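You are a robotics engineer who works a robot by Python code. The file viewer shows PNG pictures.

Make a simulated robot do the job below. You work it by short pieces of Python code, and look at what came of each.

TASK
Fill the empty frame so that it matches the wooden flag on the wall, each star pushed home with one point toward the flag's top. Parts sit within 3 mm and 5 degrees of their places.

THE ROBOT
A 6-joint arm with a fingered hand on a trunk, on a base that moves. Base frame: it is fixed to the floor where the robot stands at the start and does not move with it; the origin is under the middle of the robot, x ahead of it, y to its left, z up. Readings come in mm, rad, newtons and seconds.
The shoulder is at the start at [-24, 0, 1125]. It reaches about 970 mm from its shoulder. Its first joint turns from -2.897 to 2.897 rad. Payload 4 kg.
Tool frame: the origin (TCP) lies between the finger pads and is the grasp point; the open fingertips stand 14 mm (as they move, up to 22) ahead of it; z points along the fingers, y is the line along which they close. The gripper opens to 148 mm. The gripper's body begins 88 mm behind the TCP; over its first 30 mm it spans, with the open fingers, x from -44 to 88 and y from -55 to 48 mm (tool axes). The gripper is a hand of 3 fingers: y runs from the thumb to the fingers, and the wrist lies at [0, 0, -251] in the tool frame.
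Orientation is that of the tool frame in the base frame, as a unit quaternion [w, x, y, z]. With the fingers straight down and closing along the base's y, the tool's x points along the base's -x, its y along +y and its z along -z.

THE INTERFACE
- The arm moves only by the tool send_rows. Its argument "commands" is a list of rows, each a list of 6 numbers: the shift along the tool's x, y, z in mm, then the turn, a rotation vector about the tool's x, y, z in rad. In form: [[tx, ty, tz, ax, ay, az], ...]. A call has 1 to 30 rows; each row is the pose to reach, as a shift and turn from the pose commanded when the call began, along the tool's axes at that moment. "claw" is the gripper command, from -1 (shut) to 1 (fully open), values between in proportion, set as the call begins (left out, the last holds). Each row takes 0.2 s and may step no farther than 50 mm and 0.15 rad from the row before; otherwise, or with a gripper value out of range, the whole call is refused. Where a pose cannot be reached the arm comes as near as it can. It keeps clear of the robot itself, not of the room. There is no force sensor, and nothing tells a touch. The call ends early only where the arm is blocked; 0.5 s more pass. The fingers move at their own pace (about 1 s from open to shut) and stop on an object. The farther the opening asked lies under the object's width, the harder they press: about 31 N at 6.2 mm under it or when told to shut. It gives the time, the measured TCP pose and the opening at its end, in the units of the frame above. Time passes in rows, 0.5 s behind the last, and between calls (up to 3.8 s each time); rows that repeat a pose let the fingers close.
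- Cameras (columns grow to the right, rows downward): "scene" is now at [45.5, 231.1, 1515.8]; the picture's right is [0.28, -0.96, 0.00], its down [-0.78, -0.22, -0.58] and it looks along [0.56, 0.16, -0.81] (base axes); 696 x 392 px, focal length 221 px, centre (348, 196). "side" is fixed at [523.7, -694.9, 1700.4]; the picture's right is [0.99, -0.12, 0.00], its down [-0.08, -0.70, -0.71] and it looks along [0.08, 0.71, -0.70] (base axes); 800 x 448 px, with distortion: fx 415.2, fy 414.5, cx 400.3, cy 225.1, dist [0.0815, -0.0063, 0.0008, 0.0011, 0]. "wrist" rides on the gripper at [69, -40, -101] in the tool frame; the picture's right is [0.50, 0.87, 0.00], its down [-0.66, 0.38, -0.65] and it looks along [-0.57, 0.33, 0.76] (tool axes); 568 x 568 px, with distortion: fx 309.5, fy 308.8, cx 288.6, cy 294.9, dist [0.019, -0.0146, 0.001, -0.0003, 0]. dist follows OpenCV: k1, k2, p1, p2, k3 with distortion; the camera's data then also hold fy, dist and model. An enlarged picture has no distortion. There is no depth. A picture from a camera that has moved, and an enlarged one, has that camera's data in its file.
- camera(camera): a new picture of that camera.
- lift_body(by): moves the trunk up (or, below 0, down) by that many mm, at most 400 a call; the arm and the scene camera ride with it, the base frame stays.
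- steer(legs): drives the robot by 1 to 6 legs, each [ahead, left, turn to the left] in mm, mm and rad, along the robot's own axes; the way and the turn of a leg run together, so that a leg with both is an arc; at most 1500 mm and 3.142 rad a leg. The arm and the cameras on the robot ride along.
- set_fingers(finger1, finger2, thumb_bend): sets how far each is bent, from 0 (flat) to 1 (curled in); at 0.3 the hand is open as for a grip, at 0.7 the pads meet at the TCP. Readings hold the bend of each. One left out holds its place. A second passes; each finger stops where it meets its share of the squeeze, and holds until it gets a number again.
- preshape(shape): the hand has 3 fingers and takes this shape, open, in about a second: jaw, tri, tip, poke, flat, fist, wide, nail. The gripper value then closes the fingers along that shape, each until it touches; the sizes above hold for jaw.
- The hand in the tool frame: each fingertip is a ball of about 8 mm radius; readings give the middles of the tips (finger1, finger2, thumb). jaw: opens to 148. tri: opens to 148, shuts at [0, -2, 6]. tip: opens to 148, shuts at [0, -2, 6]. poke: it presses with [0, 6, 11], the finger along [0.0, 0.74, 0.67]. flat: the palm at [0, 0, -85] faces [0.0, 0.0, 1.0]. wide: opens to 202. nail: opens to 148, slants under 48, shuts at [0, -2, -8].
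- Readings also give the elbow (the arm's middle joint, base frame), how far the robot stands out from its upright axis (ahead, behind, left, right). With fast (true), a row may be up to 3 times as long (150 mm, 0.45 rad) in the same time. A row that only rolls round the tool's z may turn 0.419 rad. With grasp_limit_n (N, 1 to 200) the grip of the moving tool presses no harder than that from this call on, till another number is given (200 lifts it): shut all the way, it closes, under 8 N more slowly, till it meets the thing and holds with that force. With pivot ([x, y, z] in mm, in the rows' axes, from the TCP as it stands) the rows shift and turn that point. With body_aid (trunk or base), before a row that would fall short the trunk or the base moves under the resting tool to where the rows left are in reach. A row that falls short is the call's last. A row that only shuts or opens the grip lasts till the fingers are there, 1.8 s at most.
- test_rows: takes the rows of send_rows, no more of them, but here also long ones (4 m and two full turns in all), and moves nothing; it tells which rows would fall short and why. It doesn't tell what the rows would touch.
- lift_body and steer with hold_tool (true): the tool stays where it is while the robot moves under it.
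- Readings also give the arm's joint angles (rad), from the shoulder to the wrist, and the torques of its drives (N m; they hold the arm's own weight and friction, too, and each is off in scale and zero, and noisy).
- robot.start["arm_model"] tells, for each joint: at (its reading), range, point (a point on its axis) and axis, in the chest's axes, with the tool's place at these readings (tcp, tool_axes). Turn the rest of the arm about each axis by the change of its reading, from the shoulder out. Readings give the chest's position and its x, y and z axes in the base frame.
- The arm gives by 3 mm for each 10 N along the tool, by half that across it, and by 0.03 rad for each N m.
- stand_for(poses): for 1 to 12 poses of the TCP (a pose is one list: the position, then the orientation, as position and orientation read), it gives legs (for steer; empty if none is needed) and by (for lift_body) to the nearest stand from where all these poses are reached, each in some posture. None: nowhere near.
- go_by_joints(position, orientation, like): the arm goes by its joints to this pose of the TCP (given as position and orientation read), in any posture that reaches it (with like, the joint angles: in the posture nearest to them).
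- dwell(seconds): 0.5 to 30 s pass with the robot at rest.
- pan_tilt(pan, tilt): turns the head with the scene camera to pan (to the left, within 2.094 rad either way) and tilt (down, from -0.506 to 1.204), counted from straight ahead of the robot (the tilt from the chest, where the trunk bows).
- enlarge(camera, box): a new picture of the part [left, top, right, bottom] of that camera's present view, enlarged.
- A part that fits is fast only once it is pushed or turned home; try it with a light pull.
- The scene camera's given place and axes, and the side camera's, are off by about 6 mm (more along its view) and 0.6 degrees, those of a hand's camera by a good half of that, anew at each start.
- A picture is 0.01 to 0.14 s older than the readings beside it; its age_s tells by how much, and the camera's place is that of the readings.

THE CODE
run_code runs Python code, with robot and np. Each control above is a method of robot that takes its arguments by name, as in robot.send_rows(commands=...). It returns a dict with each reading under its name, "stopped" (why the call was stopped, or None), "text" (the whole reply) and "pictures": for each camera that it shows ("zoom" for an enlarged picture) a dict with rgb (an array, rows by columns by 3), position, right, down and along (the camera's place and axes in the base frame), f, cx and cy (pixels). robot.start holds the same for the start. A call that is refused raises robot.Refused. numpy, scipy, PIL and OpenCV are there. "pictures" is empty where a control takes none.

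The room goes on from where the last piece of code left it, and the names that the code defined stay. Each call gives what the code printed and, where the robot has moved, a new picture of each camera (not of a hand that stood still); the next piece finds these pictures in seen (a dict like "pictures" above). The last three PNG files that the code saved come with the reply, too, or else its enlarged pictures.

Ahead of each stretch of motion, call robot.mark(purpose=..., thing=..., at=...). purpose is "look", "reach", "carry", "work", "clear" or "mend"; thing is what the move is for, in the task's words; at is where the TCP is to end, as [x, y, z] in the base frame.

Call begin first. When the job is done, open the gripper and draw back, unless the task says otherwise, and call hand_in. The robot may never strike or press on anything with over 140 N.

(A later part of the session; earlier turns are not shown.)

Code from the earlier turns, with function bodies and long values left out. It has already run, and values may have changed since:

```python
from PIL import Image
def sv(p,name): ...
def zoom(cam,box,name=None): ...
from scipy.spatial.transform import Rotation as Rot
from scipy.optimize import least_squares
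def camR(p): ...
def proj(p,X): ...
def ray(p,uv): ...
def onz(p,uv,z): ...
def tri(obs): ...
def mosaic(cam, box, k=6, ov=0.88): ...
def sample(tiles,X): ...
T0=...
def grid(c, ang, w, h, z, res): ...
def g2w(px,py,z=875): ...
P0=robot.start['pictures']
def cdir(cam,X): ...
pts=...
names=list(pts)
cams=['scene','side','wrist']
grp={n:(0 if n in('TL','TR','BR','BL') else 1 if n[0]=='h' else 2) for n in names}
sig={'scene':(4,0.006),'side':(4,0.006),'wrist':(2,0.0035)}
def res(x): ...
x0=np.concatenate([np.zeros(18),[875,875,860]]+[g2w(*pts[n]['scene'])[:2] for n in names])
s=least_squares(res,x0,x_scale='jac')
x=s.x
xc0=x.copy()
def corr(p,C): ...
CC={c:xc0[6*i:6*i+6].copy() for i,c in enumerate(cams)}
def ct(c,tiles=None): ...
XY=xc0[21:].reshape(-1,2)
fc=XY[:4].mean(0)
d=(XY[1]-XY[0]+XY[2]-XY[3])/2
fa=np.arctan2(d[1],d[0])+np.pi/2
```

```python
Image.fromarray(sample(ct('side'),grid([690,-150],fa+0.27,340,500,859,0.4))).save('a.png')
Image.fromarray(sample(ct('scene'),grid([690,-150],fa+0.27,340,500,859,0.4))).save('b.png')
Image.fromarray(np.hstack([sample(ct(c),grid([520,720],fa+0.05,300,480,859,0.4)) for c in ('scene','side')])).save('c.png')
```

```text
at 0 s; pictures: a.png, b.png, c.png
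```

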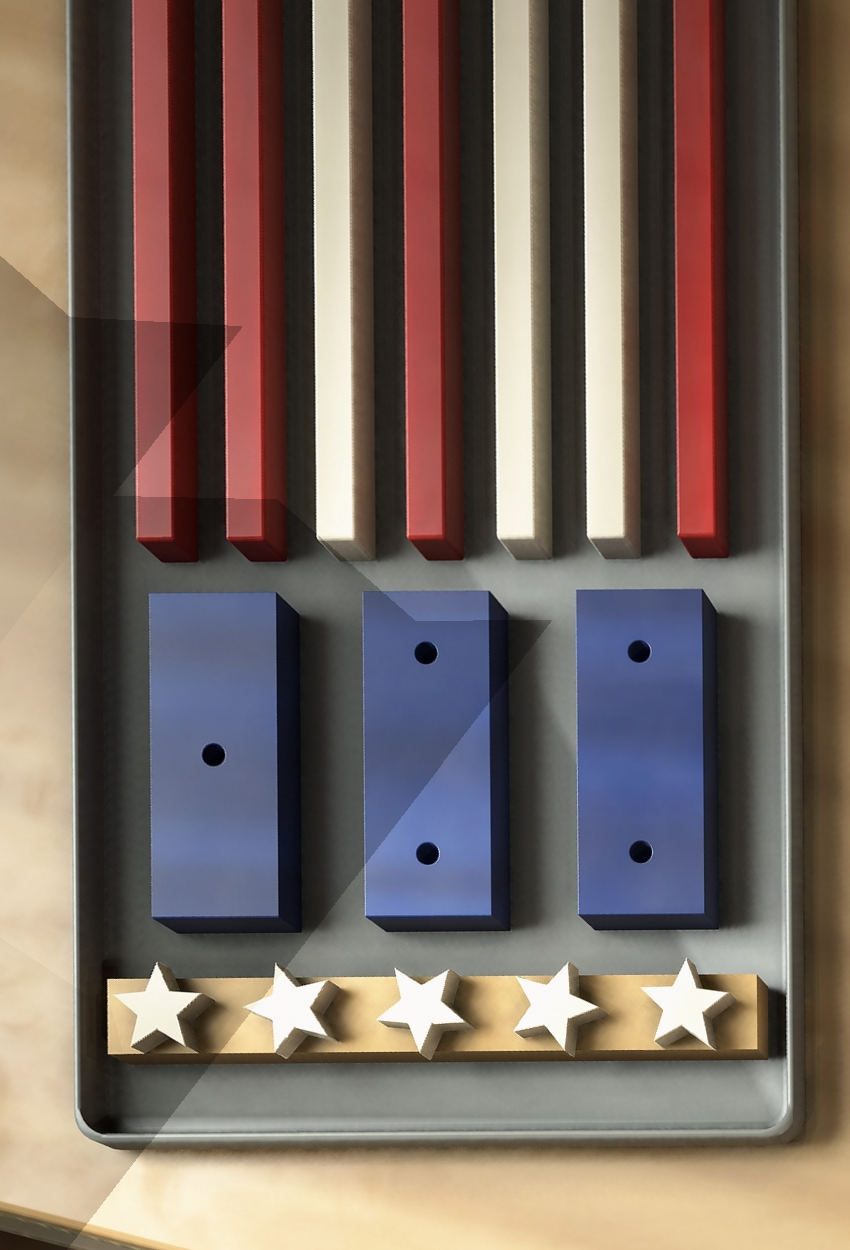

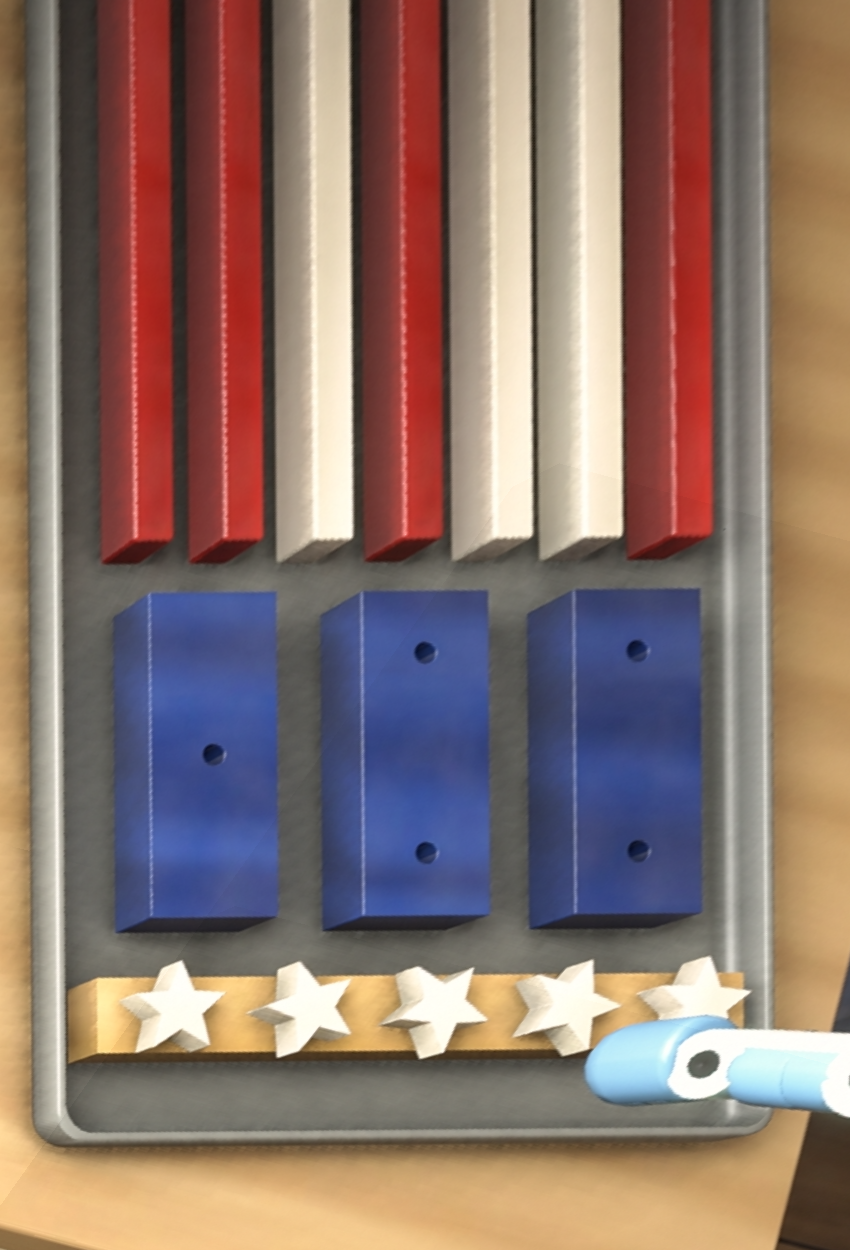

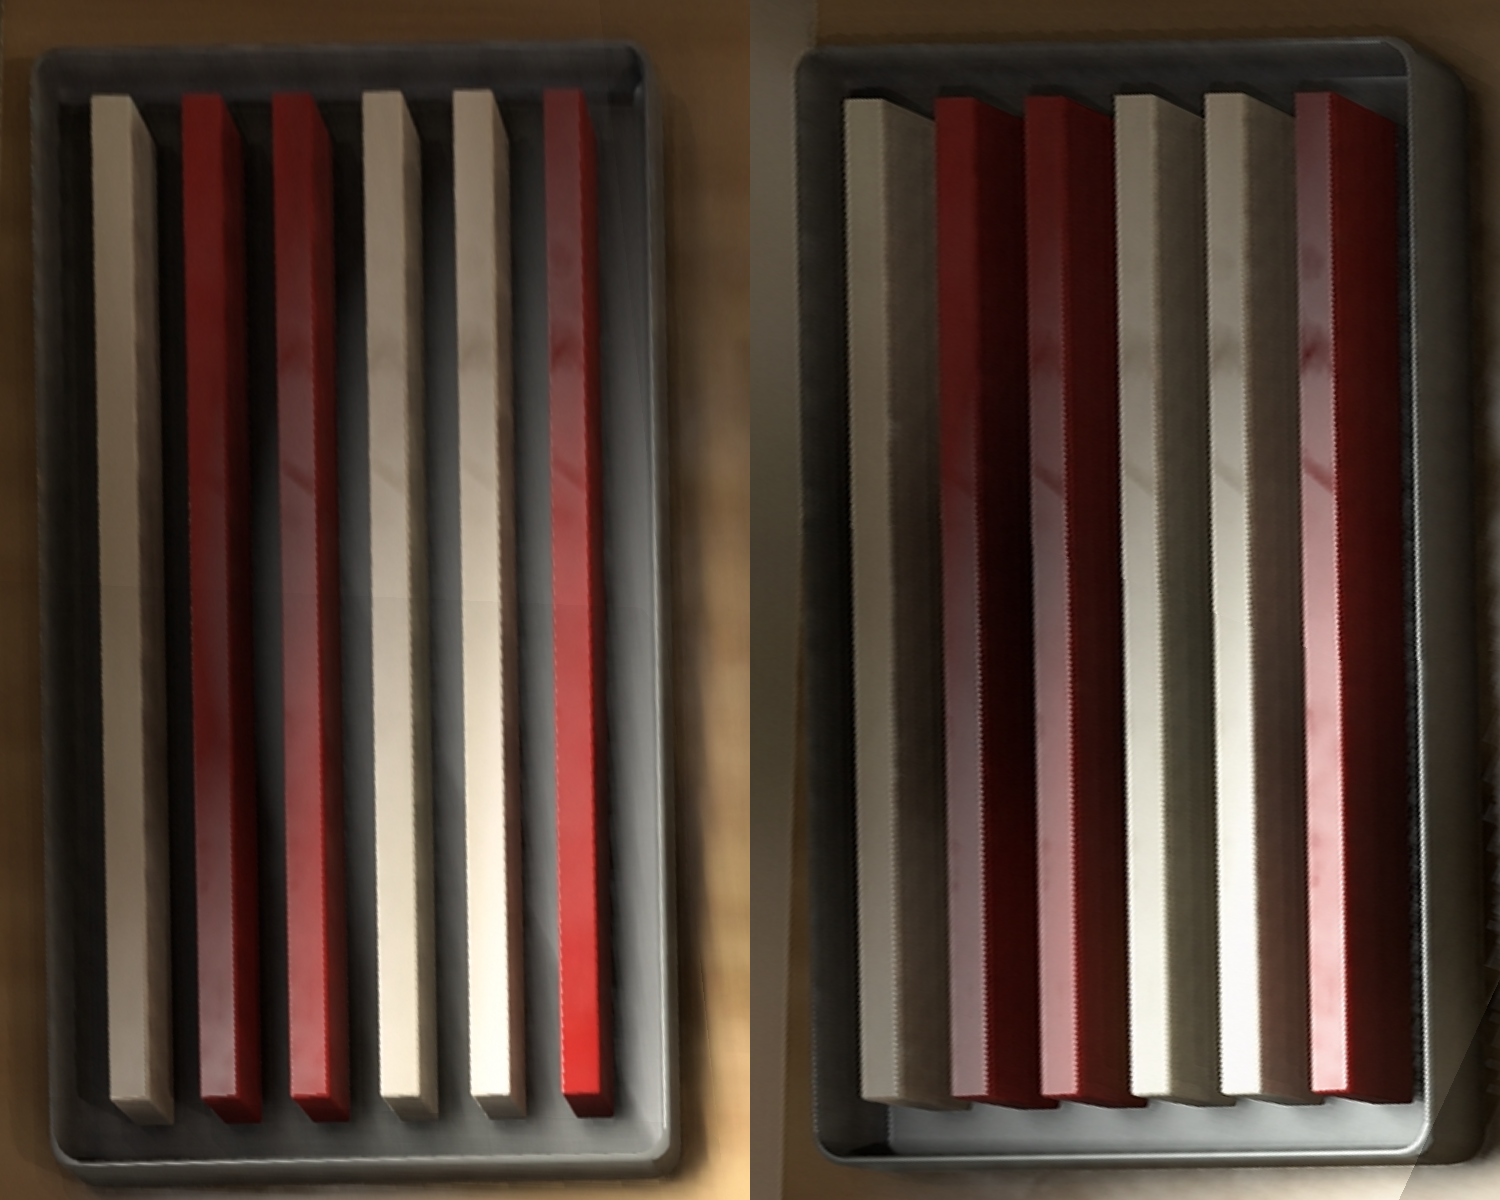

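```python
lib=r'''
import numpy as np, cv2
from scipy.spatial.transform import Rotation as Rot
from scipy.optimize import least_squares
from scipy.ndimage import gaussian_filter1d
from PIL import Image
def Rz(a):
    c,s=np.cos(a),np.sin(a); return np.array([[c,-s,0],[s,c,0],[0,0,1.]])
def prism(poly,h0,h1,R,t,b=0.,vert=True,bottom=True):
    # poly ccw; returns edges (n,13): P,Q,N1,N2,b
    poly=np.asarray(poly,float); n=len(poly); nx=np.roll(poly,-1,0); e=nx-poly; e/=np.linalg.norm(e,axis=1,keepdims=True)
    N=np.c_[e[:,1],-e[:,0],np.zeros(n)]; up=np.tile([0,0,1.],(n,1))
    a=lambda p,z:np.c_[p,np.full(n,z)]
    E=[np.stack([a(poly,h1),a(nx,h1),up,N],1)]
    if bottom: E.append(np.stack([a(poly,h0),a(nx,h0),-up,N],1))
    if vert: E.append(np.stack([a(poly,h0),a(poly,h1),np.roll(N,1,0),N],1))
    E=np.concatenate(E)@R.T; E[:,:2]+=t
    return np.c_[E.reshape(-1,12),np.full(len(E),b)]
def rect(x0,x1,y0,y1): return [(x0,y0),(x1,y0),(x1,y1),(x0,y1)]
def starpoly(Ro,Ri):
    a=np.arange(10)*np.pi/5; r=np.where(np.arange(10)%2==0,Ro,Ri); return np.c_[r*np.cos(a),r*np.sin(a)]
def poseRt(v):
    # x,y,z,yaw,roll,pitch
    R=Rz(v[3])
    if len(v)>4 and (v[4]!=0 or v[5]!=0): R=R@Rot.from_rotvec([v[4],v[5],0]).as_matrix()
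    return R,np.array(v[:3],float)
def efflines(E,o):
    P,Q,N1,N2,b=E[:,0:3],E[:,3:6],E[:,6:9],E[:,9:12],E[:,12:13]
    v=o-P; f1=(N1*v).sum(1)>0; f2=(N2*v).sum(1)>0
    e=Q-P; e=e/np.linalg.norm(e,axis=1,keepdims=True)
    m=np.cross(e,v); m/=np.linalg.norm(m,axis=1,keepdims=True)+1e-12
    m*=np.where(((N1+N2)*m).sum(1)<0,-1,1)[:,None]
    off=-b*(N1+N2)+b*np.where((f1&f2)[:,None],(N1+N2)*0.7071,m)
    return P+off,Q+off,e,m,f1,f2
def occluded(X,o,boxes,caps=()):
    d=o-X; L=np.linalg.norm(d,axis=1); d=d/L[:,None]; occ=np.zeros(len(X),bool)
    for R,t,lo,hi in boxes:
        x=(X-t)@R; dd=d@R; dd=np.where(abs(dd)<1e-9,1e-9,dd)
        t1=(np.array(lo)+.08-x)/dd; t2=(np.array(hi)-.08-x)/dd
        tn=np.minimum(t1,t2).max(1); tf=np.maximum(t1,t2).min(1)
        occ|=(tf>np.maximum(tn,0.3))
    for A,B,r in caps:
        for s in np.linspace(0,1,max(2,int(np.linalg.norm(B-A)/(r*0.5))+1)):
            C=A+(B-A)*s; tt=((C-X)*d).sum(1); dist=np.linalg.norm(X+d*tt[:,None]-C,axis=1)
            occ|=(dist<r)&(tt>-r*0.5)&(tt<L)
    return occ
'''
open('lib.py','w').write(lib); exec(lib)
# ---- parameter store
PR={}  # name -> array
def setp(n,v): PR[n]=np.array(v,float).ravel()
def gpt(c,ang,w,h,res,px,py):
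    up=np.array([np.cos(ang),np.sin(ang)]); rt=np.array([np.sin(ang),-np.cos(ang)])
    return np.array(c)+(px*res-w/2)*rt+(h/2-py*res)*up
# frame: local x = to the right along the stripes, local y = flag's top; z=0 slot floor
setp('frame',[fc[0],fc[1],847.2,fa-np.pi/2])
setp('fd',[212.4,135.4,200.5,123.2,8,8,4.6,1.8,19.0])  # outer x,y inner x,y, border h, base h, rib h, rib w, pitch
setp('fr',[-147.0,-92.8,-38.6])
setp('sd',[15,18,237,399]); setp('bev',[0.8]); setp('bd',[129.5,51,18,40,4.7]); setp('std',[19.3,8.0,10])
ta=fa+0.27+0.006
setp('zt',[841,841])
for i,px in enumerate([155,245,335,425,515,605,695]):
    e=gpt([690,-150],fa+.27,340,500,.4,px,538-i*.3); setp('s%d'%i,[*(e+118.5*np.array([np.cos(ta),np.sin(ta)])),ta])
for i,(px,py) in enumerate([(213,755),(426,753),(639,751)]): setp('b%d'%i,[*gpt([690,-150],fa+.27,340,500,.4,px,py),ta])
for i,(a,b) in enumerate([(111,129),(202,219),(292,310),(383,400),(473,490),(564,581)]):
    A=gpt([520,720],fa+.05,300,480,.4,a,95-i); B=gpt([520,720],fa+.05,300,480,.4,b,1099-i); d=A-B
    setp('l%d'%i,[*(A+B)/2,np.arctan2(d[1],d[0])])
# stars by their tips, in side/scene
for i,(pa,pb) in enumerate([((158,1009),(177,1007)),((289,1008),(306,1007)),((421,1008),(439,1007)),((552,1007),(570,1006)),((684,1006),(703,1005))]):
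    ob=[]
    for c,pp in (('side',pa),('scene',pb)):
        p=corr(P0[c],CC[c]); ob.append((p,proj(p,[*gpt([690,-150],fa+.27,340,500,.4,*pp),859])))
    print(tri(ob))
    X=tri(ob)[0]; setp('t%d'%i,[*X,0])
Image.fromarray(np.vstack([sample(ct(c),grid(PR['t2'][:2],ta,280,60,PR['t2'][2],0.2)) for c in cams])).save('a.png')
```

```text
(array([ 503.83, -140.5 ,  864.26]), [np.float64(0.38436272398941634), np.float64(0.3843627239894978)])
(array([ 530.77, -184.74,  863.65]), [np.float64(0.19426402329017617), np.float64(0.1942640232903103)])
(array([ 557.74, -229.91,  863.86]), [np.float64(0.19441823351700782), np.float64(0.19441823351723647)])
(array([ 584.85, -274.37,  863.8 ]), [np.float64(0.19403970846810084), np.float64(0.19403970846795668)])
(array([ 612.14, -319.31,  864.  ]), [np.float64(0.19383083892644415), np.float64(0.1938308389263898)])
at 0 s; pictures: a.png
```

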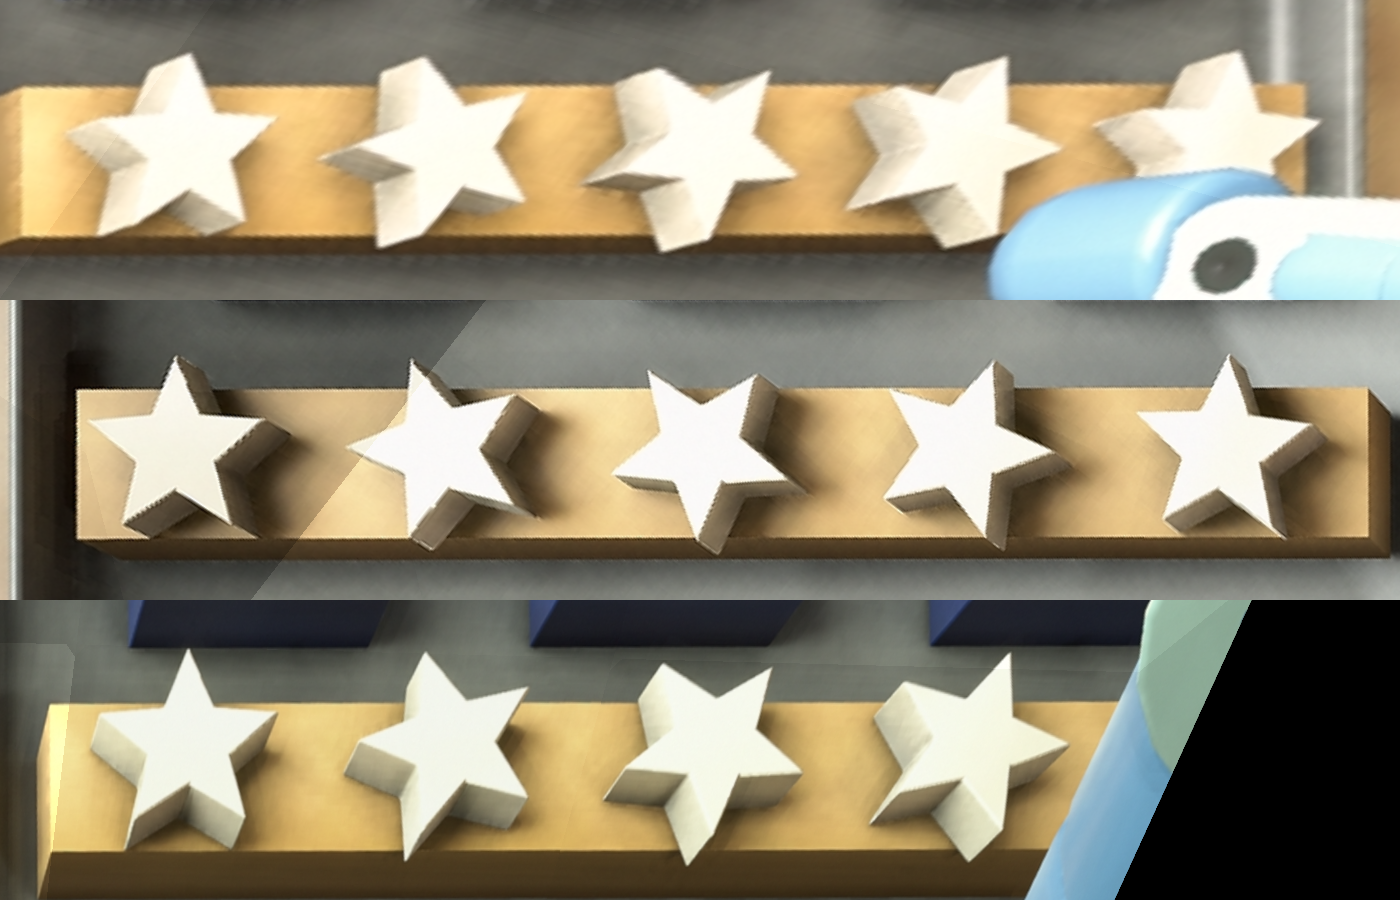

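```python
for i,(px,a) in enumerate(zip([182,442,705,970,1232],[-1,15,34,-20,-1])):
    setp('t%d'%i,[*gpt(PR['t2'][:2] if i<=2 else t2c,ta,280,60,.2,px,149),865.8-10,ta+np.radians(a)]) if i!=2 else None
    if i==0: t2c=PR['t2'][:2].copy()
setp('t2',[*gpt(t2c,ta,280,60,.2,705,149),855.8,ta+np.radians(34)])
setp('hold',[*PR['t2'][:2],ta,30,258,14])
lib2=r'''
def objpose(n,P):
    v=P[n]
    if len(v)==3:
        z=P['zt'][1 if n[0]=='l' else 0]; return poseRt([v[0],v[1],z,v[2]])
    return poseRt(v)
def objgeom(n,P):
    """edges, boxes"""
    if n=='frame':
        R,t=poseRt(P['frame']); ox,oy,ix,iy,bh,bb,rh,rw,pt=P['fd']; fr=P['fr']
        E=[prism(rect(-ox,ox,-oy,oy),-bb,bh,R,t,0.3,bottom=False)]
        I=prism(rect(-ix,ix,-iy,iy),0,bh,R,t,0.3,vert=False,bottom=False); I[:,9:12]*=-1; E.append(I)
        B=[(R,t,(-ox,-oy,-bb),(ox,oy,0)),(R,t,(-ox,-oy,0),(-ix,oy,bh)),(R,t,(ix,-oy,0),(ox,oy,bh)),(R,t,(-ox,-oy,0),(ox,-iy,bh)),(R,t,(-ox,iy,0),(ox,oy,bh))]
        for k in range(12):
            y=(5.5-k)*pt; x0=fr[2] if k<6 else -ix
            e=prism(rect(x0,ix,y-rw/2,y+rw/2),0,rh,R,t,0.,vert=False); E.append(e[[0,2,4,6]]); B.append((R,t,(x0,y-rw/2,0),(ix,y+rw/2,rh)))
        for x in fr:
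            e=prism(rect(x-rw/2,x+rw/2,-pt/2,iy),0,rh,R,t,0.,vert=False); E.append(e[[1,3,5,7]]); B.append((R,t,(x-rw/2,-pt/2,0),(x+rw/2,iy,rh)))
        return np.concatenate(E),B
    if n=='hold':
        x,y,a,L,W,H=P['hold']; R,t=poseRt([x,y,P['zt'][0],a])
        return prism(rect(-L/2,L/2,-W/2,W/2),0,H,R,t,0.,bottom=False),[(R,t,(-L/2,-W/2,0),(L/2,W/2,H))]
    R,t=objpose(n,P)
    if n[0] in 'slb':
        if n[0]=='b': L,W,H=P['bd'][:3]; b=0.
        else: W,H=P['sd'][:2]; L=P['sd'][2 if n[0]=='s' else 3]; b=P['bev'][0]
        E=prism(rect(-L/2,L/2,-W/2,W/2),0,H,R,t,b)
        if n[0]=='b':
            a=-np.arange(12)*np.pi/6; Es=[E]
            for hx in ([0] if n=='b0' else [-P['bd'][3],P['bd'][3]]):
                Es.append(prism(np.c_[hx+P['bd'][4]*np.cos(a),P['bd'][4]*np.sin(a)],0,H,R,t,0,vert=False,bottom=False))
            E=np.concatenate(Es)
        return E,[(R,t,(-L/2+.3*b,-W/2+.3*b,0),(L/2-.3*b,W/2-.3*b,H-.3*b))]
    if n[0]=='t':
        Ro,Ri,H=P['std']; E=prism(starpoly(Ro,Ri),0,H,R,t,0.,vert=False)
        B=[]
        for k in range(5):
            for f in (0.15,0.4,0.65,0.85):
                w=Ri*0.588*(1-f); B.append((R@Rz(k*2*np.pi/5),t,(0,-w,0),(Ri*.809+(Ro-Ri*.809)*f,w,H)))
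        return E,B
def objdeps(n,P):
    if n=='frame': return ['frame','fd','fr']
    if n=='hold': return ['hold','zt']
    return [n,'zt']+{'s':['sd','bev'],'l':['sd','bev'],'b':['bd'],'t':['std']}[n[0]]
def viewcam(V,P):
    C=P['c_'+V['cam']]+(P[V['key']] if V.get('key') else 0)
    R0=V['R']; return V['o']+R0.T@C[:3], Rot.from_rotvec(C[3:]).inv().as_matrix()@R0
def mkview(cam,tiles,key=None,caps=()):
    return dict(cam=cam,tiles=tiles,o=np.array(tiles[0]['position'],float),R=camR(tiles[0]),key=key,caps=list(caps),M={})
def vtiles(V,P):
    o,R=viewcam(V,P); out=[]
    for p in V['tiles']:
        q=dict(p); q['position']=o; q['right'],q['down'],q['along']=R; out.append(q)
    return out
def measure(V,P,objs,allobjs,win,seg=12.,thr=5.,alias=None):
    o,R=viewcam(V,P); tiles=vtiles(V,P); boxes=[]
    for n in allobjs: boxes+=objgeom(n,P)[1]
    for n in objs:
        E,_=objgeom(n,P); A,B,e,m,f1,f2=efflines(E,o); L=np.linalg.norm(B-A,axis=1)
        idx=[];ts=[];hs=[]
        for i in np.where(f1|f2)[0]:
            mg=min(2.0,L[i]*0.18); k=max(1,int(round((L[i]-2*mg)/seg))); h=(L[i]-2*mg)/k
            for j in range(k): idx.append(i); ts.append(mg+h*(j+.5)); hs.append(h)
        V['M'].pop(n,None)
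        if not idx: continue
        idx=np.array(idx); ts=np.array(ts); hs=np.array(hs)
        X=A[idx]+e[idx]*ts[:,None]; v=X-o; dist=np.linalg.norm(v,axis=1)
        mm=np.cross(e[idx],v); sn=np.linalg.norm(mm,axis=1)/dist; mm/=np.linalg.norm(mm,axis=1,keepdims=True)
        ok=(sn>0.3)&((v@R[2])>20)
        X0=E[idx,0:3]+e[idx]*ts[:,None]
        for s in (-.5,0,.5):
            ok&=~occluded(X0+e[idx]*(hs*s)[:,None]+0.25*m[idx]-v/dist[:,None]*0.3,o,boxes,V['caps'])
        best=np.full(len(X),-1e9); ti=np.full(len(X),-1)
        for k,p in enumerate(tiles):
            h_,w_=p['rgb'].shape[:2]; mg=np.full(len(X),1e9)
            for s in (-.5,.5):
                uv=proj(p,X+e[idx]*(hs*s)[:,None]); mg=np.minimum(mg,np.minimum(np.minimum(uv[:,0],w_-uv[:,0]),np.minimum(uv[:,1],h_-uv[:,1])))
            mg-=(win+1)*p['f']/dist
            sel=(mg>best)&(mg>0); ti[sel]=k; best[sel]=mg[sel]
        ok&=ti>=0; out=[]
        for k in np.unique(ti[ok]):
            p=tiles[k]; J=np.where(ok&(ti==k))[0]; px=np.median(dist[J])/p['f']; st=px/2
            ns=int((win+4*px)/st); S=np.arange(-ns,ns+1)*st; U=np.linspace(-.5,.5,15)
            G=X[J,None,None]+e[idx[J],None,None]*(hs[J,None]*U)[:,:,None,None]+mm[J,None,None]*S[None,None,:,None]
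            uv=proj(p,G).astype(np.float32).reshape(-1,len(S),2)
            im=cv2.remap(p['rgb'].astype(np.float32),uv[...,0]-0.5,uv[...,1]-0.5,cv2.INTER_LINEAR,borderMode=cv2.BORDER_REPLICATE).reshape(len(J),15,len(S),3).mean(1)
            g=np.linalg.norm(gaussian_filter1d(im,1.5,axis=1,order=1),axis=2)*2
            for a,j in enumerate(J):
                gg=g[a]; pk=[q for q in range(1,len(S)-1) if gg[q]>=gg[q-1] and gg[q]>gg[q+1] and abs(S[q])<=win and gg[q]>thr]
                if not pk: continue
                q=max(pk,key=lambda q:gg[q]*np.exp(-0.5*(S[q]/(0.7*win))**2))
                s=S[q]+st*0.5*(gg[q-1]-gg[q+1])/(gg[q-1]-2*gg[q]+gg[q+1])
                d=R@(X[j]+mm[j]*s-o); d/=np.linalg.norm(d)
                sg=np.hypot(0.35*px,0.12)*(1.6 if f1[idx[j]]&f2[idx[j]] and E[idx[j],12]>0.5 else 1)*(1+6/gg[q])
                out.append([idx[j],*d,sg,ts[j]])
        if out: V['M'][n]=np.array(out)
def edgeres(V,n,P,geo=None):
    M=V['M'][n]; o,R=viewcam(V,P); nn=V.get('alias',{}).get(n,n)
    E=(geo if geo is not None else objgeom(nn,P)[0]); A,B,e,m,f1,f2=efflines(E,o); i=M[:,0].astype(int)
    d=M[:,1:4]@R; c=np.cross(e[i],d); c/=np.linalg.norm(c,axis=1,keepdims=True)
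    return ((A[i]-o)*c).sum(1)
def solve(views,P,free,pri,iters=6,objs=None,cov=False):
    off={};k=0
    for n in free: off[n]=k; k+=len(P[n])
    for it in range(iters):
        H=np.zeros((k,k)); g=np.zeros(k); allr=[]; cache={}
        def geo(n,pn=None,j=None,h=0):
            key=(n,pn,j)
            if key not in cache:
                if pn is None: cache[key]=objgeom(n,P)[0]
                else:
                    Q=dict(P); Q[pn]=P[pn].copy(); Q[pn][j]+=h; cache[key]=objgeom(n,Q)[0]
            return cache[key]
        for V in views:
            for n in V['M']:
                if objs is not None and n not in objs: continue
                nn=V.get('alias',{}).get(n,n)
                r=edgeres(V,n,P,geo(nn)); sg=V['M'][n][:,4]; w=1/sg**2/(1+(r/sg/1.5)**2); allr.append(r)
                cols=[];J=[]; h=1e-5
                for pn in objdeps(nn,P):
                    if pn in off:
                        for j in range(len(P[pn])): cols.append(off[pn]+j); J.append((edgeres(V,n,P,geo(nn,pn,j,h))-r)/h)
                cp=[pn for pn in ('c_'+V['cam'],V.get('key')) if pn in off]
                if cp:
                    for j in range(6):
                        Q=dict(P); Q[cp[0]]=P[cp[0]].copy(); Q[cp[0]][j]+=h; dj=(edgeres(V,n,Q,geo(nn))-r)/h
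                        for pn in cp: cols.append(off[pn]+j); J.append(dj)
                if not cols: continue
                J=np.array(J); H[np.ix_(cols,cols)]+=(J*w)@J.T; g[cols]+=(J*w)@r
        for n in free:
            s=slice(off[n],off[n]+len(P[n]))
            if n in pri:
                mu,sg=pri[n]; w=1/np.asarray(sg,float)**2*np.ones(len(P[n])); H[s,s]+=np.diag(w); g[s]+=w*(P[n]-mu)
            else: H[s,s]+=np.eye(len(P[n]))*0.05
        dx=-np.linalg.solve(H,g)
        for n in free: P[n]=P[n]+dx[off[n]:off[n]+len(P[n])]
    allr=np.concatenate(allr); info=dict(n=len(allr),med=round(float(np.median(abs(allr))),3))
    if cov:
        Cv=np.sqrt(np.diag(np.linalg.inv(H))); info['sd']={n:Cv[off[n]:off[n]+len(P[n])] for n in free}
    return info
def overlay(V,P,objs,c,ang,w,h,z,res,lines=True):
    G=grid(c,ang,w,h,z,res); im=sample(vtiles(V,P),G).copy(); o,R=viewcam(V,P)
    up=np.array([np.cos(ang),np.sin(ang)]); rt=np.array([np.sin(ang),-np.cos(ang)])
    def pp(X):
        Y=o+(X-o)*((z-o[2])/(X[2]-o[2])); d=Y[:2]-np.array(c[:2]); return (int(((d@rt+w/2)/res-.5)*16),int(((h/2-d@up)/res-.5)*16))
    for n in objs:
        E,_=objgeom(n,P); A,B,e,m,f1,f2=efflines(E,o)
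        if lines:
            for i in np.where(f1|f2)[0]: cv2.line(im,pp(A[i]),pp(B[i]),(0,255,0),1,cv2.LINE_AA,4)
        if n in V['M']:
            M=V['M'][n]; r=edgeres(V,n,P)
            for row,rr in zip(M,r):
                cv2.circle(im,pp(o+row[1:4]@R*500),24,(0,255,255) if abs(rr)<2.5*row[4] else (255,0,255),-1,cv2.LINE_AA,4)
    return im
'''
open('lib2.py','w').write(lib2); exec(lib2)
for c in cams: setp('c_'+c,CC[c])
def qR(q): return Rot.from_quat([q[1],q[2],q[3],q[0]]).as_matrix()
def handcaps(r,pad=3):
    R=qR(r['orientation']); t=np.array(r['position']); caps=[]
    for tip,dirn in zip(r['fingertips'],([.866,.5],[-.866,.5],[0,-1])):
        tip=np.array(tip,float); dn=np.array([*dirn,0]); rho=tip@dn
        k=tip+dn*max(0,(60-rho)*0.5)+[0,0,-40]; b=dn*40+[0,0,-100]
        caps+=[(t+R@tip,t+R@k,9.5+pad),(t+R@k,t+R@b,12+pad)]
    caps.append((t+R@[0,0,-125],t+R@[0,0,-250],50))
    return caps
r0=robot.start
VS=[mkview(c,T0[c],caps=handcaps(r0) if c!='wrist' else handcaps(r0)[:6]) for c in cams]
OB=['frame','hold']+['s%d'%i for i in range(7)]+['l%d'%i for i in range(6)]+['b0','b1','b2']+['t%d'%i for i in range(5)]
PRI={'c_scene':(np.zeros(6),[3,3,5,.006,.006,.006]),'c_side':(np.zeros(6),[3,3,5,.006,.006,.006]),'c_wrist':(np.zeros(6),[2,2,2.5,.0035,.0035,.0035])}
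FREE=OB+['fd','fr','sd','bev','bd','std','zt','c_scene','c_side','c_wrist']
import time; t=time.time()
for win in (1.6,1.2,0.9,0.7):
    for V in VS: measure(V,PR,OB,OB,win)
    print(solve(VS,PR,FREE,PRI,4),time.time()-t)
np.set_printoptions(precision=4)
for n in FREE: print(n,PR[n])
Image.fromarray(overlay(VS[1],PR,OB,[740,-110],ta,320,520,859,0.35,False)).save('a.png')
Image.fromarray(overlay(VS[0],PR,OB,[560,500],fa,740,460,855,0.45,False)).save('b.png')
Image.fromarray(overlay(VS[1],PR,OB,[560,500],fa,740,460,855,0.45,False)).save('c.png')
```

```text
{'n': 6366, 'med': 0.11} 5.660985708236694
{'n': 6272, 'med': 0.107} 10.934489965438843
{'n': 6119, 'med': 0.102} 16.49047827720642
{'n': 5954, 'med': 0.099} 21.33903670310974
frame [590.7894 339.7367 865.6682  -1.298 ]
hold [ 548.7853 -228.3786    0.5492   29.1024  251.3509   14.7657]
s0 [747.2844  15.5128   0.5493]
s1 [765.4363 -14.209    0.5494]
s2 [783.0714 -44.2392   0.5495]
s3 [801.7203 -73.5556   0.5493]
s4 [ 819.3158 -103.6295    0.5493]
s5 [ 837.4598 -133.3154    0.5491]
s6 [ 856.245  -162.5422    0.5494]
l0 [478.8851 781.6729   0.3372]
l1 [490.4796 748.945    0.3374]
l2 [501.9828 716.081    0.3373]
l3 [513.2492 683.1964   0.3377]
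l4 [524.8683 650.4308   0.3374]
l5 [536.4445 617.6749   0.3379]
b0 [ 590.8132 -106.3238    0.5502]
b1 [ 633.6603 -176.3631    0.5497]
b2 [ 676.5807 -246.4748    0.5487]
t0 [ 496.1866 -142.3189  874.8673    0.5545]
t1 [ 522.4694 -185.6614  874.7913    0.8484]
t2 [ 548.5975 -228.4241  874.7564    1.1368]
t3 [ 575.0187 -271.2277  874.6439    0.1794]
t4 [ 601.0135 -314.0226  874.6446    0.4677]
fd [205.0235 130.402  194.2583 118.4168   7.2931   8.       4.3963   1.7604  18.3446]
fr [-140.7982  -88.4898  -36.6723]
sd [ 15.2398  18.8006 229.0243 386.5889]
bev [2.4009]
bd [125.1249  48.9105  17.643   38.6352   4.3629]
std [12.4914 12.3378  8.4707]
zt [858.9501 858.5125]
c_scene [12.9002  0.2905  6.5868 -0.0102 -0.0001 -0.0006]
c_side [-1.2931 -1.069  25.7672 -0.007   0.0039 -0.0045]
c_wrist [ 2.793   2.6752 -2.9315 -0.0083 -0.0032  0.002 ]
at 0 s; pictures: a.png, b.png, c.png
```

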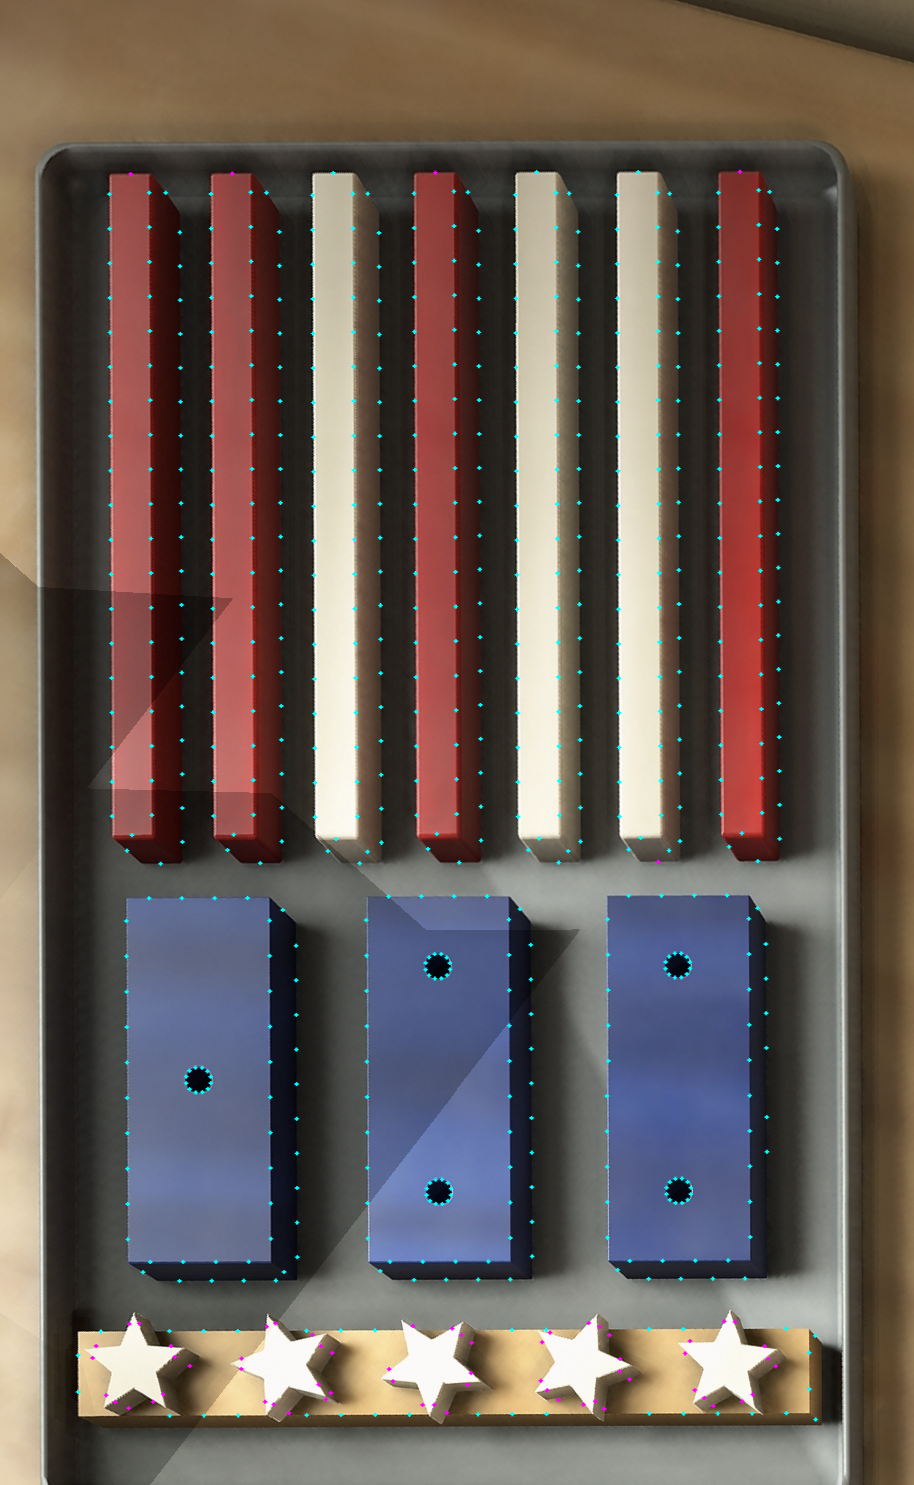

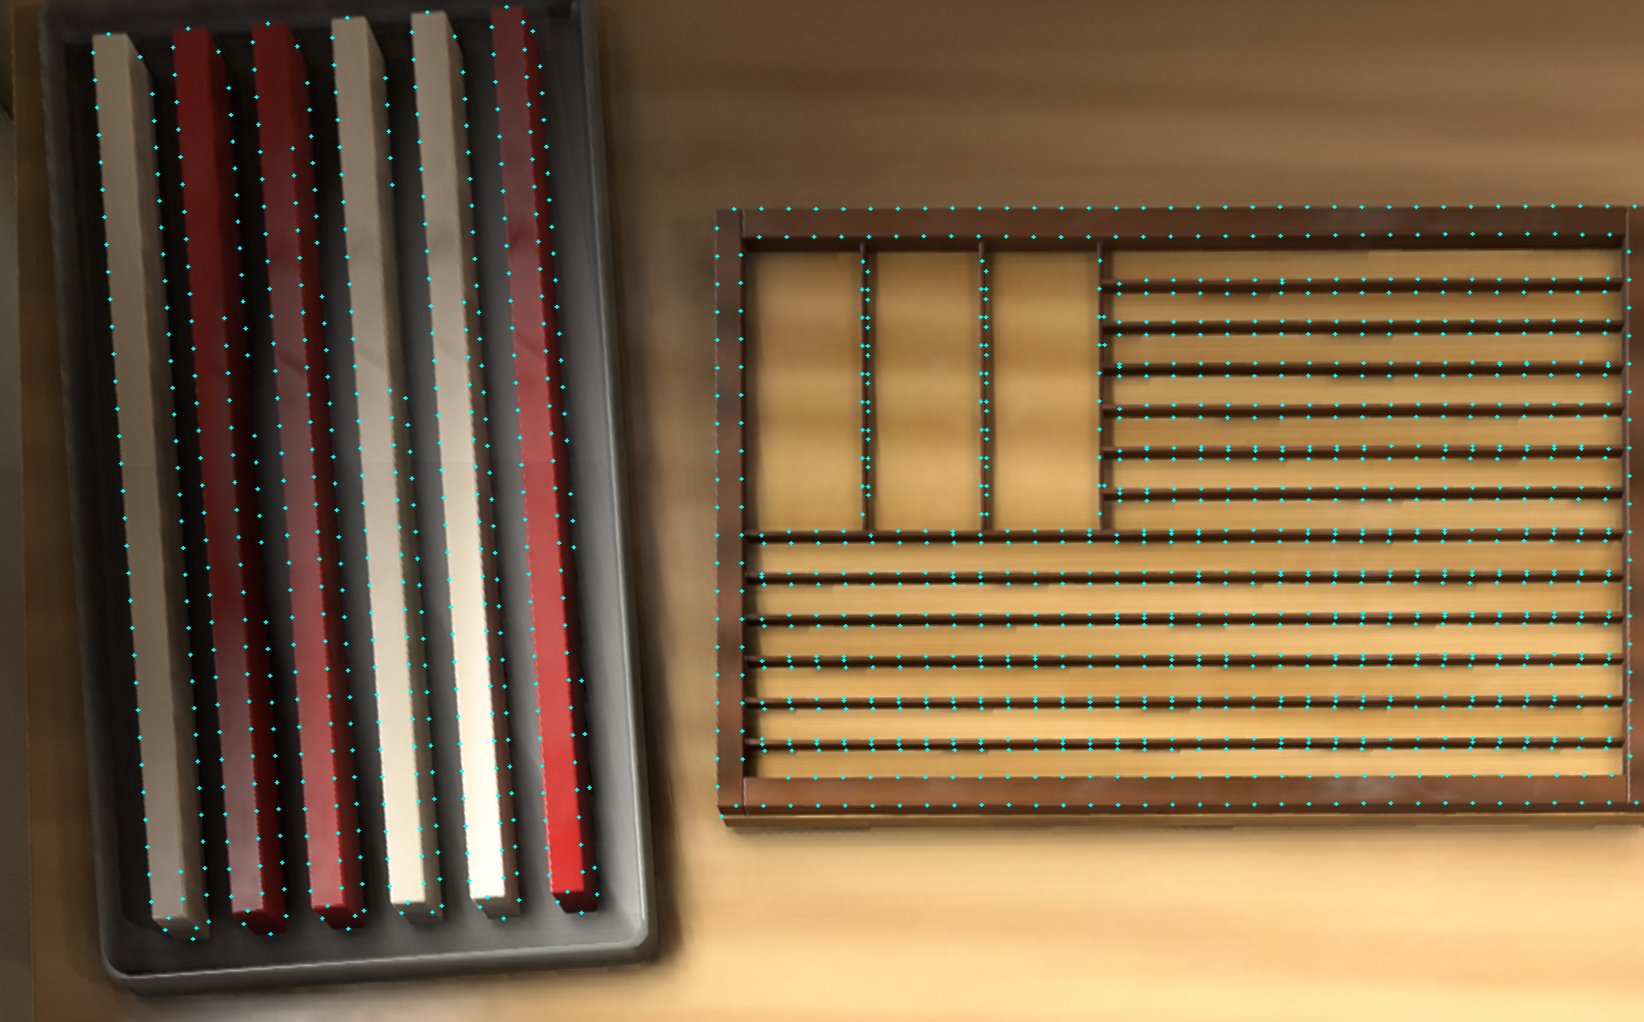

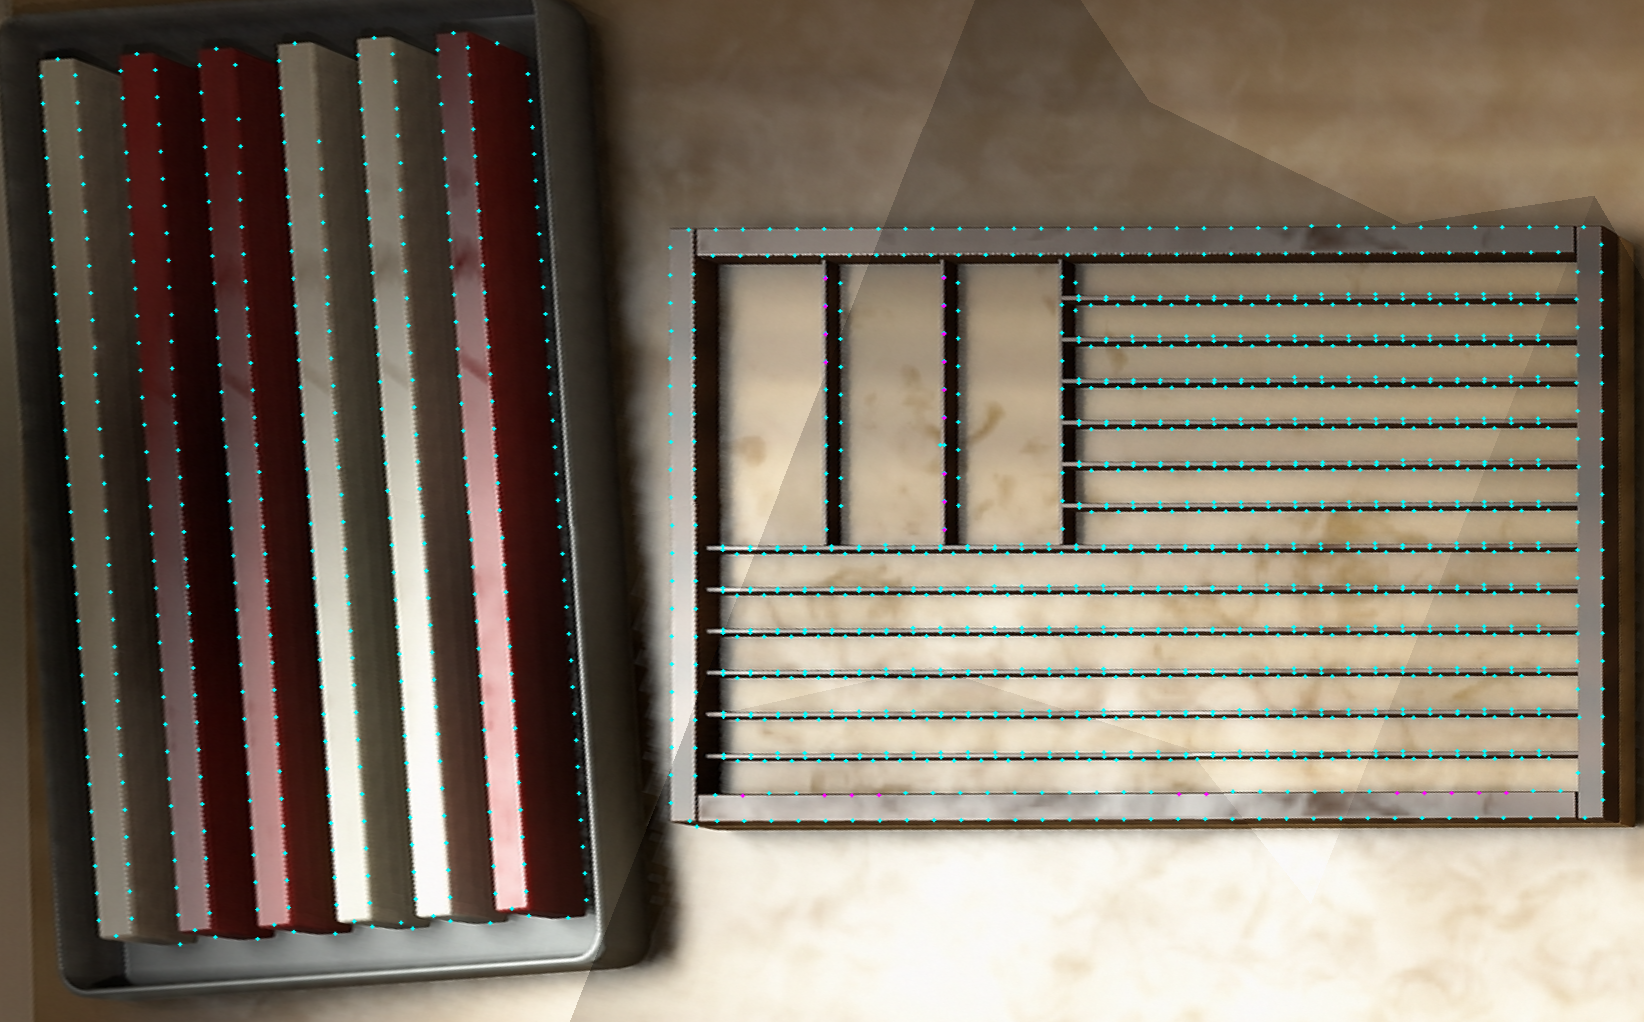

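```python
lib2=lib2.replace("out.append([idx[j],*d,sg,ts[j]])","out.append([idx[j],*d,sg,ts[j],dist[j]])").replace("    return ((A[i]-o)*c).sum(1)","    return ((A[i]-o)*c).sum(1)*M[:,6]/np.linalg.norm(A[i]+e[i]*M[:,5:6]-o,axis=1)")
open('lib2.py','w').write(lib2); exec(lib2)
OB2=[n for n in OB if n[0]!='t']; FREE2=[n for n in FREE if n[0]!='t' and n!='std']
PRI['bev']=([1.0],[0.01])
for win in (1.2,0.9,0.7):
    for V in VS: measure(V,PR,OB2,OB,win)
    print(solve(VS,PR,FREE2,PRI,6,objs=OB2))
for n in FREE2: print(n,PR[n])
setp('std',[19.3,8.0,10])
hR,ht=poseRt([*PR['hold'][:2],PR['zt'][0]+PR['hold'][5],PR['hold'][2]])
for i,a in enumerate([-1,15,34,-20,-1]):
    setp('t%d'%i,[*(ht+hR@[0,(2-i)*PR['hold'][4]/5*1.015,0]),PR['hold'][2]+np.radians(a)])
TS=['t%d'%i for i in range(5)]
for V in VS: measure(V,PR,TS,OB,1.5)
Image.fromarray(np.vstack([overlay(V,PR,TS,PR['t2'][:2],ta,280,60,PR['t2'][2]+10,0.2) for V in VS])).save('a.png')
```

```text
{'n': 6001, 'med': 0.111}
{'n': 5979, 'med': 0.111}
{'n': 5880, 'med': 0.107}
frame [596.688  350.3134 856.0932  -1.2987]
hold [ 553.3485 -231.5874    0.5486   29.7985  257.2971   14.9353]
s0 [756.5698  18.0815   0.5501]
s1 [775.2274 -12.3577   0.5494]
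s2 [793.2676 -43.117    0.5493]
s3 [812.3653 -73.1056   0.5491]
s4 [ 830.3306 -103.922     0.5491]
s5 [ 848.8948 -134.309     0.5489]
s6 [ 868.1368 -164.1814    0.5492]
l0 [482.2075 803.2672   0.3366]
l1 [494.0686 769.7121   0.3367]
l2 [505.8074 736.0157   0.3367]
l3 [517.297  702.2842   0.3372]
l4 [529.1472 668.6781   0.3369]
l5 [541.0182 635.148    0.3374]
b0 [ 596.4405 -106.6609    0.5494]
b1 [ 640.2429 -178.3478    0.5494]
b2 [ 684.1411 -250.1479    0.5487]
fd [210.058  133.5702 199.0035 121.1702   7.3849  10.0386   4.4592   1.9672  18.781 ]
fr [-144.2357  -90.7158  -37.5143]
sd [ 14.8603  18.4669 233.6837 395.1389]
bev [1.0033]
bd [128.1329  50.0517  17.8004  39.5383   4.4696]
zt [849.5231 848.9766]
c_scene [ 3.5456  0.0341 -1.2862 -0.0109 -0.0002 -0.0001]
c_side [ 4.3615  1.5694  9.5974 -0.0067  0.004  -0.004 ]
c_wrist [ 2.0045 -0.7665 -4.2071 -0.0082 -0.003   0.0024]
at 0 s; pictures: a.png
```

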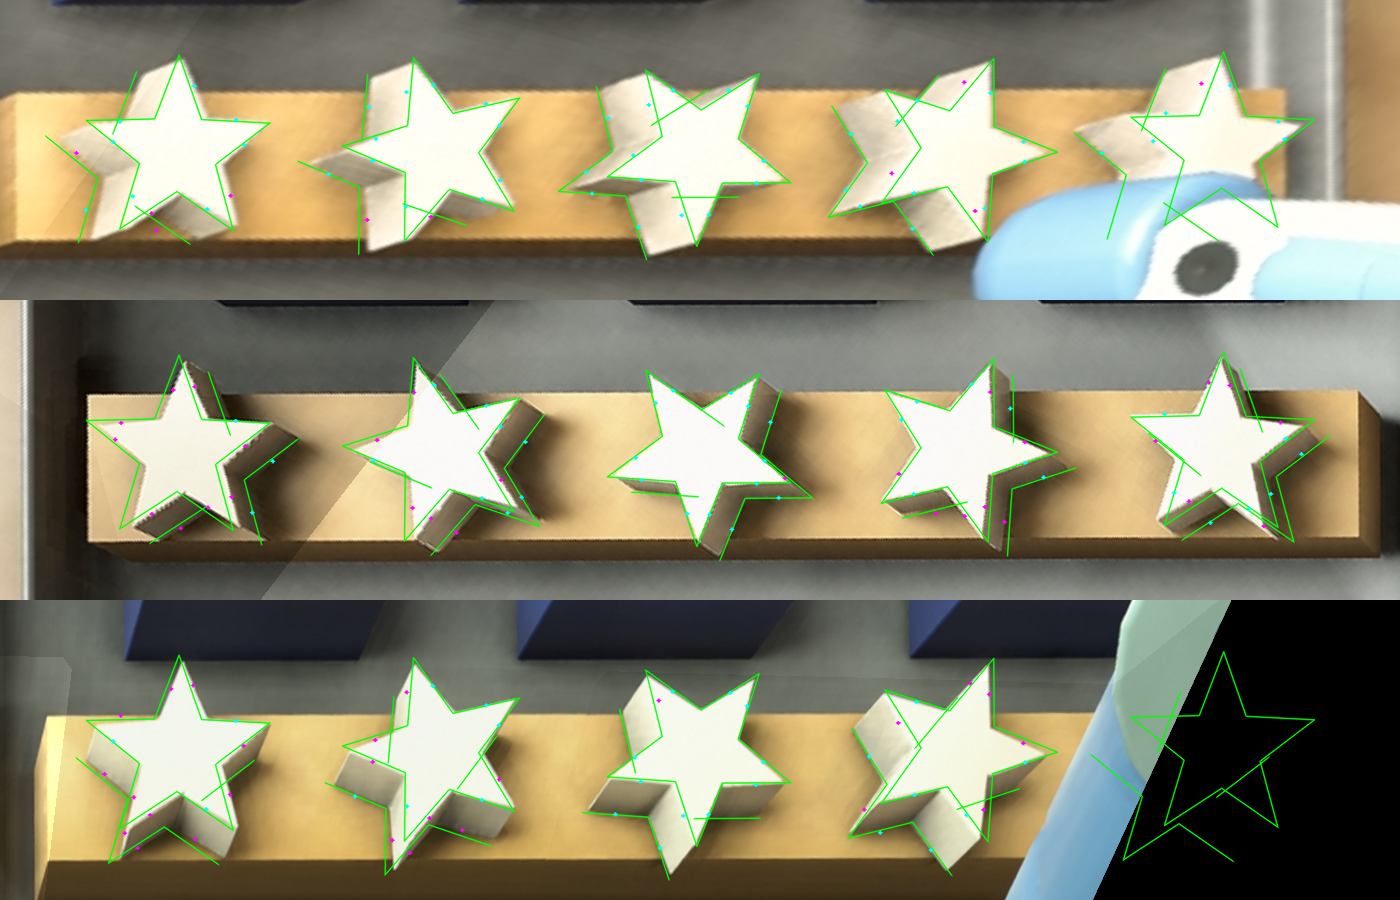

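```python
lib2=lib2.replace("k=max(1,int(round((L[i]-2*mg)/seg)))","k=max(1,int(round((L[i]-2*mg)/(3.0 if n[0]=='t' else seg))))")
open('lib2.py','w').write(lib2); exec(lib2)
setp('std',[18.5,8.0,8.5])
for n in TS: PR[n][2]+=1.2
for win in (1.5,1.0,0.7,0.6):
    for V in VS: measure(V,PR,TS,OB,win)
    print(solve(VS,PR,TS+['std'],PRI,6,objs=TS))
for n in TS+['std']: print(n,PR[n])
Image.fromarray(np.vstack([overlay(V,PR,TS,PR['t2'][:2],ta,280,60,PR['t2'][2]+9,0.2) for V in VS])).save('a.png')
# table corners
pc=[corr(P0[c],PR['c_'+c]) for c in cams]
FR,Ft=poseRt(PR['frame'])
def w2f(X): return (np.asarray(X)-Ft)@FR
def f2w(x): return Ft+FR@np.asarray(x,float)
for uv in [(190,258),(591,256),(237,128),(507,127)]: print(w2f(onz(pc[0],uv,847)))
for uv in [(251,122),(623,342)]: print(w2f(onz(pc[1],uv,847)))
for n in OB[2:]: print(n,w2f([*PR[n][:2],860]))
print('robot',w2f([0,0,0]))
sv(zoom('side',[0,150,400,448]),'b.png'); sv(zoom('scene',[230,230,530,392]),'c.png')
```

```text
{'n': 568, 'med': 0.115}
{'n': 576, 'med': 0.113}
{'n': 568, 'med': 0.115}
{'n': 567, 'med': 0.114}
t0 [ 499.5284 -143.5069  864.9236    0.5528]
t1 [ 526.5203 -187.6097  864.858     0.846 ]
t2 [ 553.3021 -231.5838  864.8559    1.1427]
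t3 [ 580.1995 -275.4457  864.851     0.1847]
t4 [ 606.9659 -319.3772  865.0351    0.476 ]
std [18.5479  8.276   9.1787]
[-521.3935 -332.1526   -9.0932]
[ 725.0501 -315.4946   -9.0932]
[-562.6244  295.7779   -9.0932]
[718.7858 313.6543  -9.0932]
[-521.3216 -329.2267   -9.0932]
[722.4552 298.6213  -9.0932]
s0 [362.9778  64.7096   3.9068]
s1 [397.3115  74.5      3.9068]
s2 [431.7875  83.6097   3.9068]
s3 [465.8054  93.945    3.9068]
s4 [500.3164 102.9673   3.9068]
s5 [534.5746 112.6817   3.9068]
s6 [568.5193 123.1874   3.9068]
l0 [-467.0561   11.4661    3.9068]
l1 [-431.5478   13.8726    3.9068]
l2 [-395.9363   16.1233    3.9068]
l3 [-360.358    18.1247    3.9068]
l4 [-324.8034   20.507     3.9068]
l5 [-289.3165   22.9297    3.9068]
b0 [ 440.0948 -123.0536    3.9068]
b1 [ 520.9164 -100.1292    3.9068]
b2 [601.8728 -77.1429   3.9068]
t0 [ 449.5393 -226.3028    3.9068]
t1 [ 499.2737 -212.1569    3.9068]
t2 [ 548.8278 -198.1788    3.9068]
t3 [ 598.3048 -184.0593    3.9068]
t4 [ 647.8136 -170.0846    3.9068]
robot [ 177.0604 -668.884  -856.0932]
at 0 s; pictures: a.png, b.png, c.png
```

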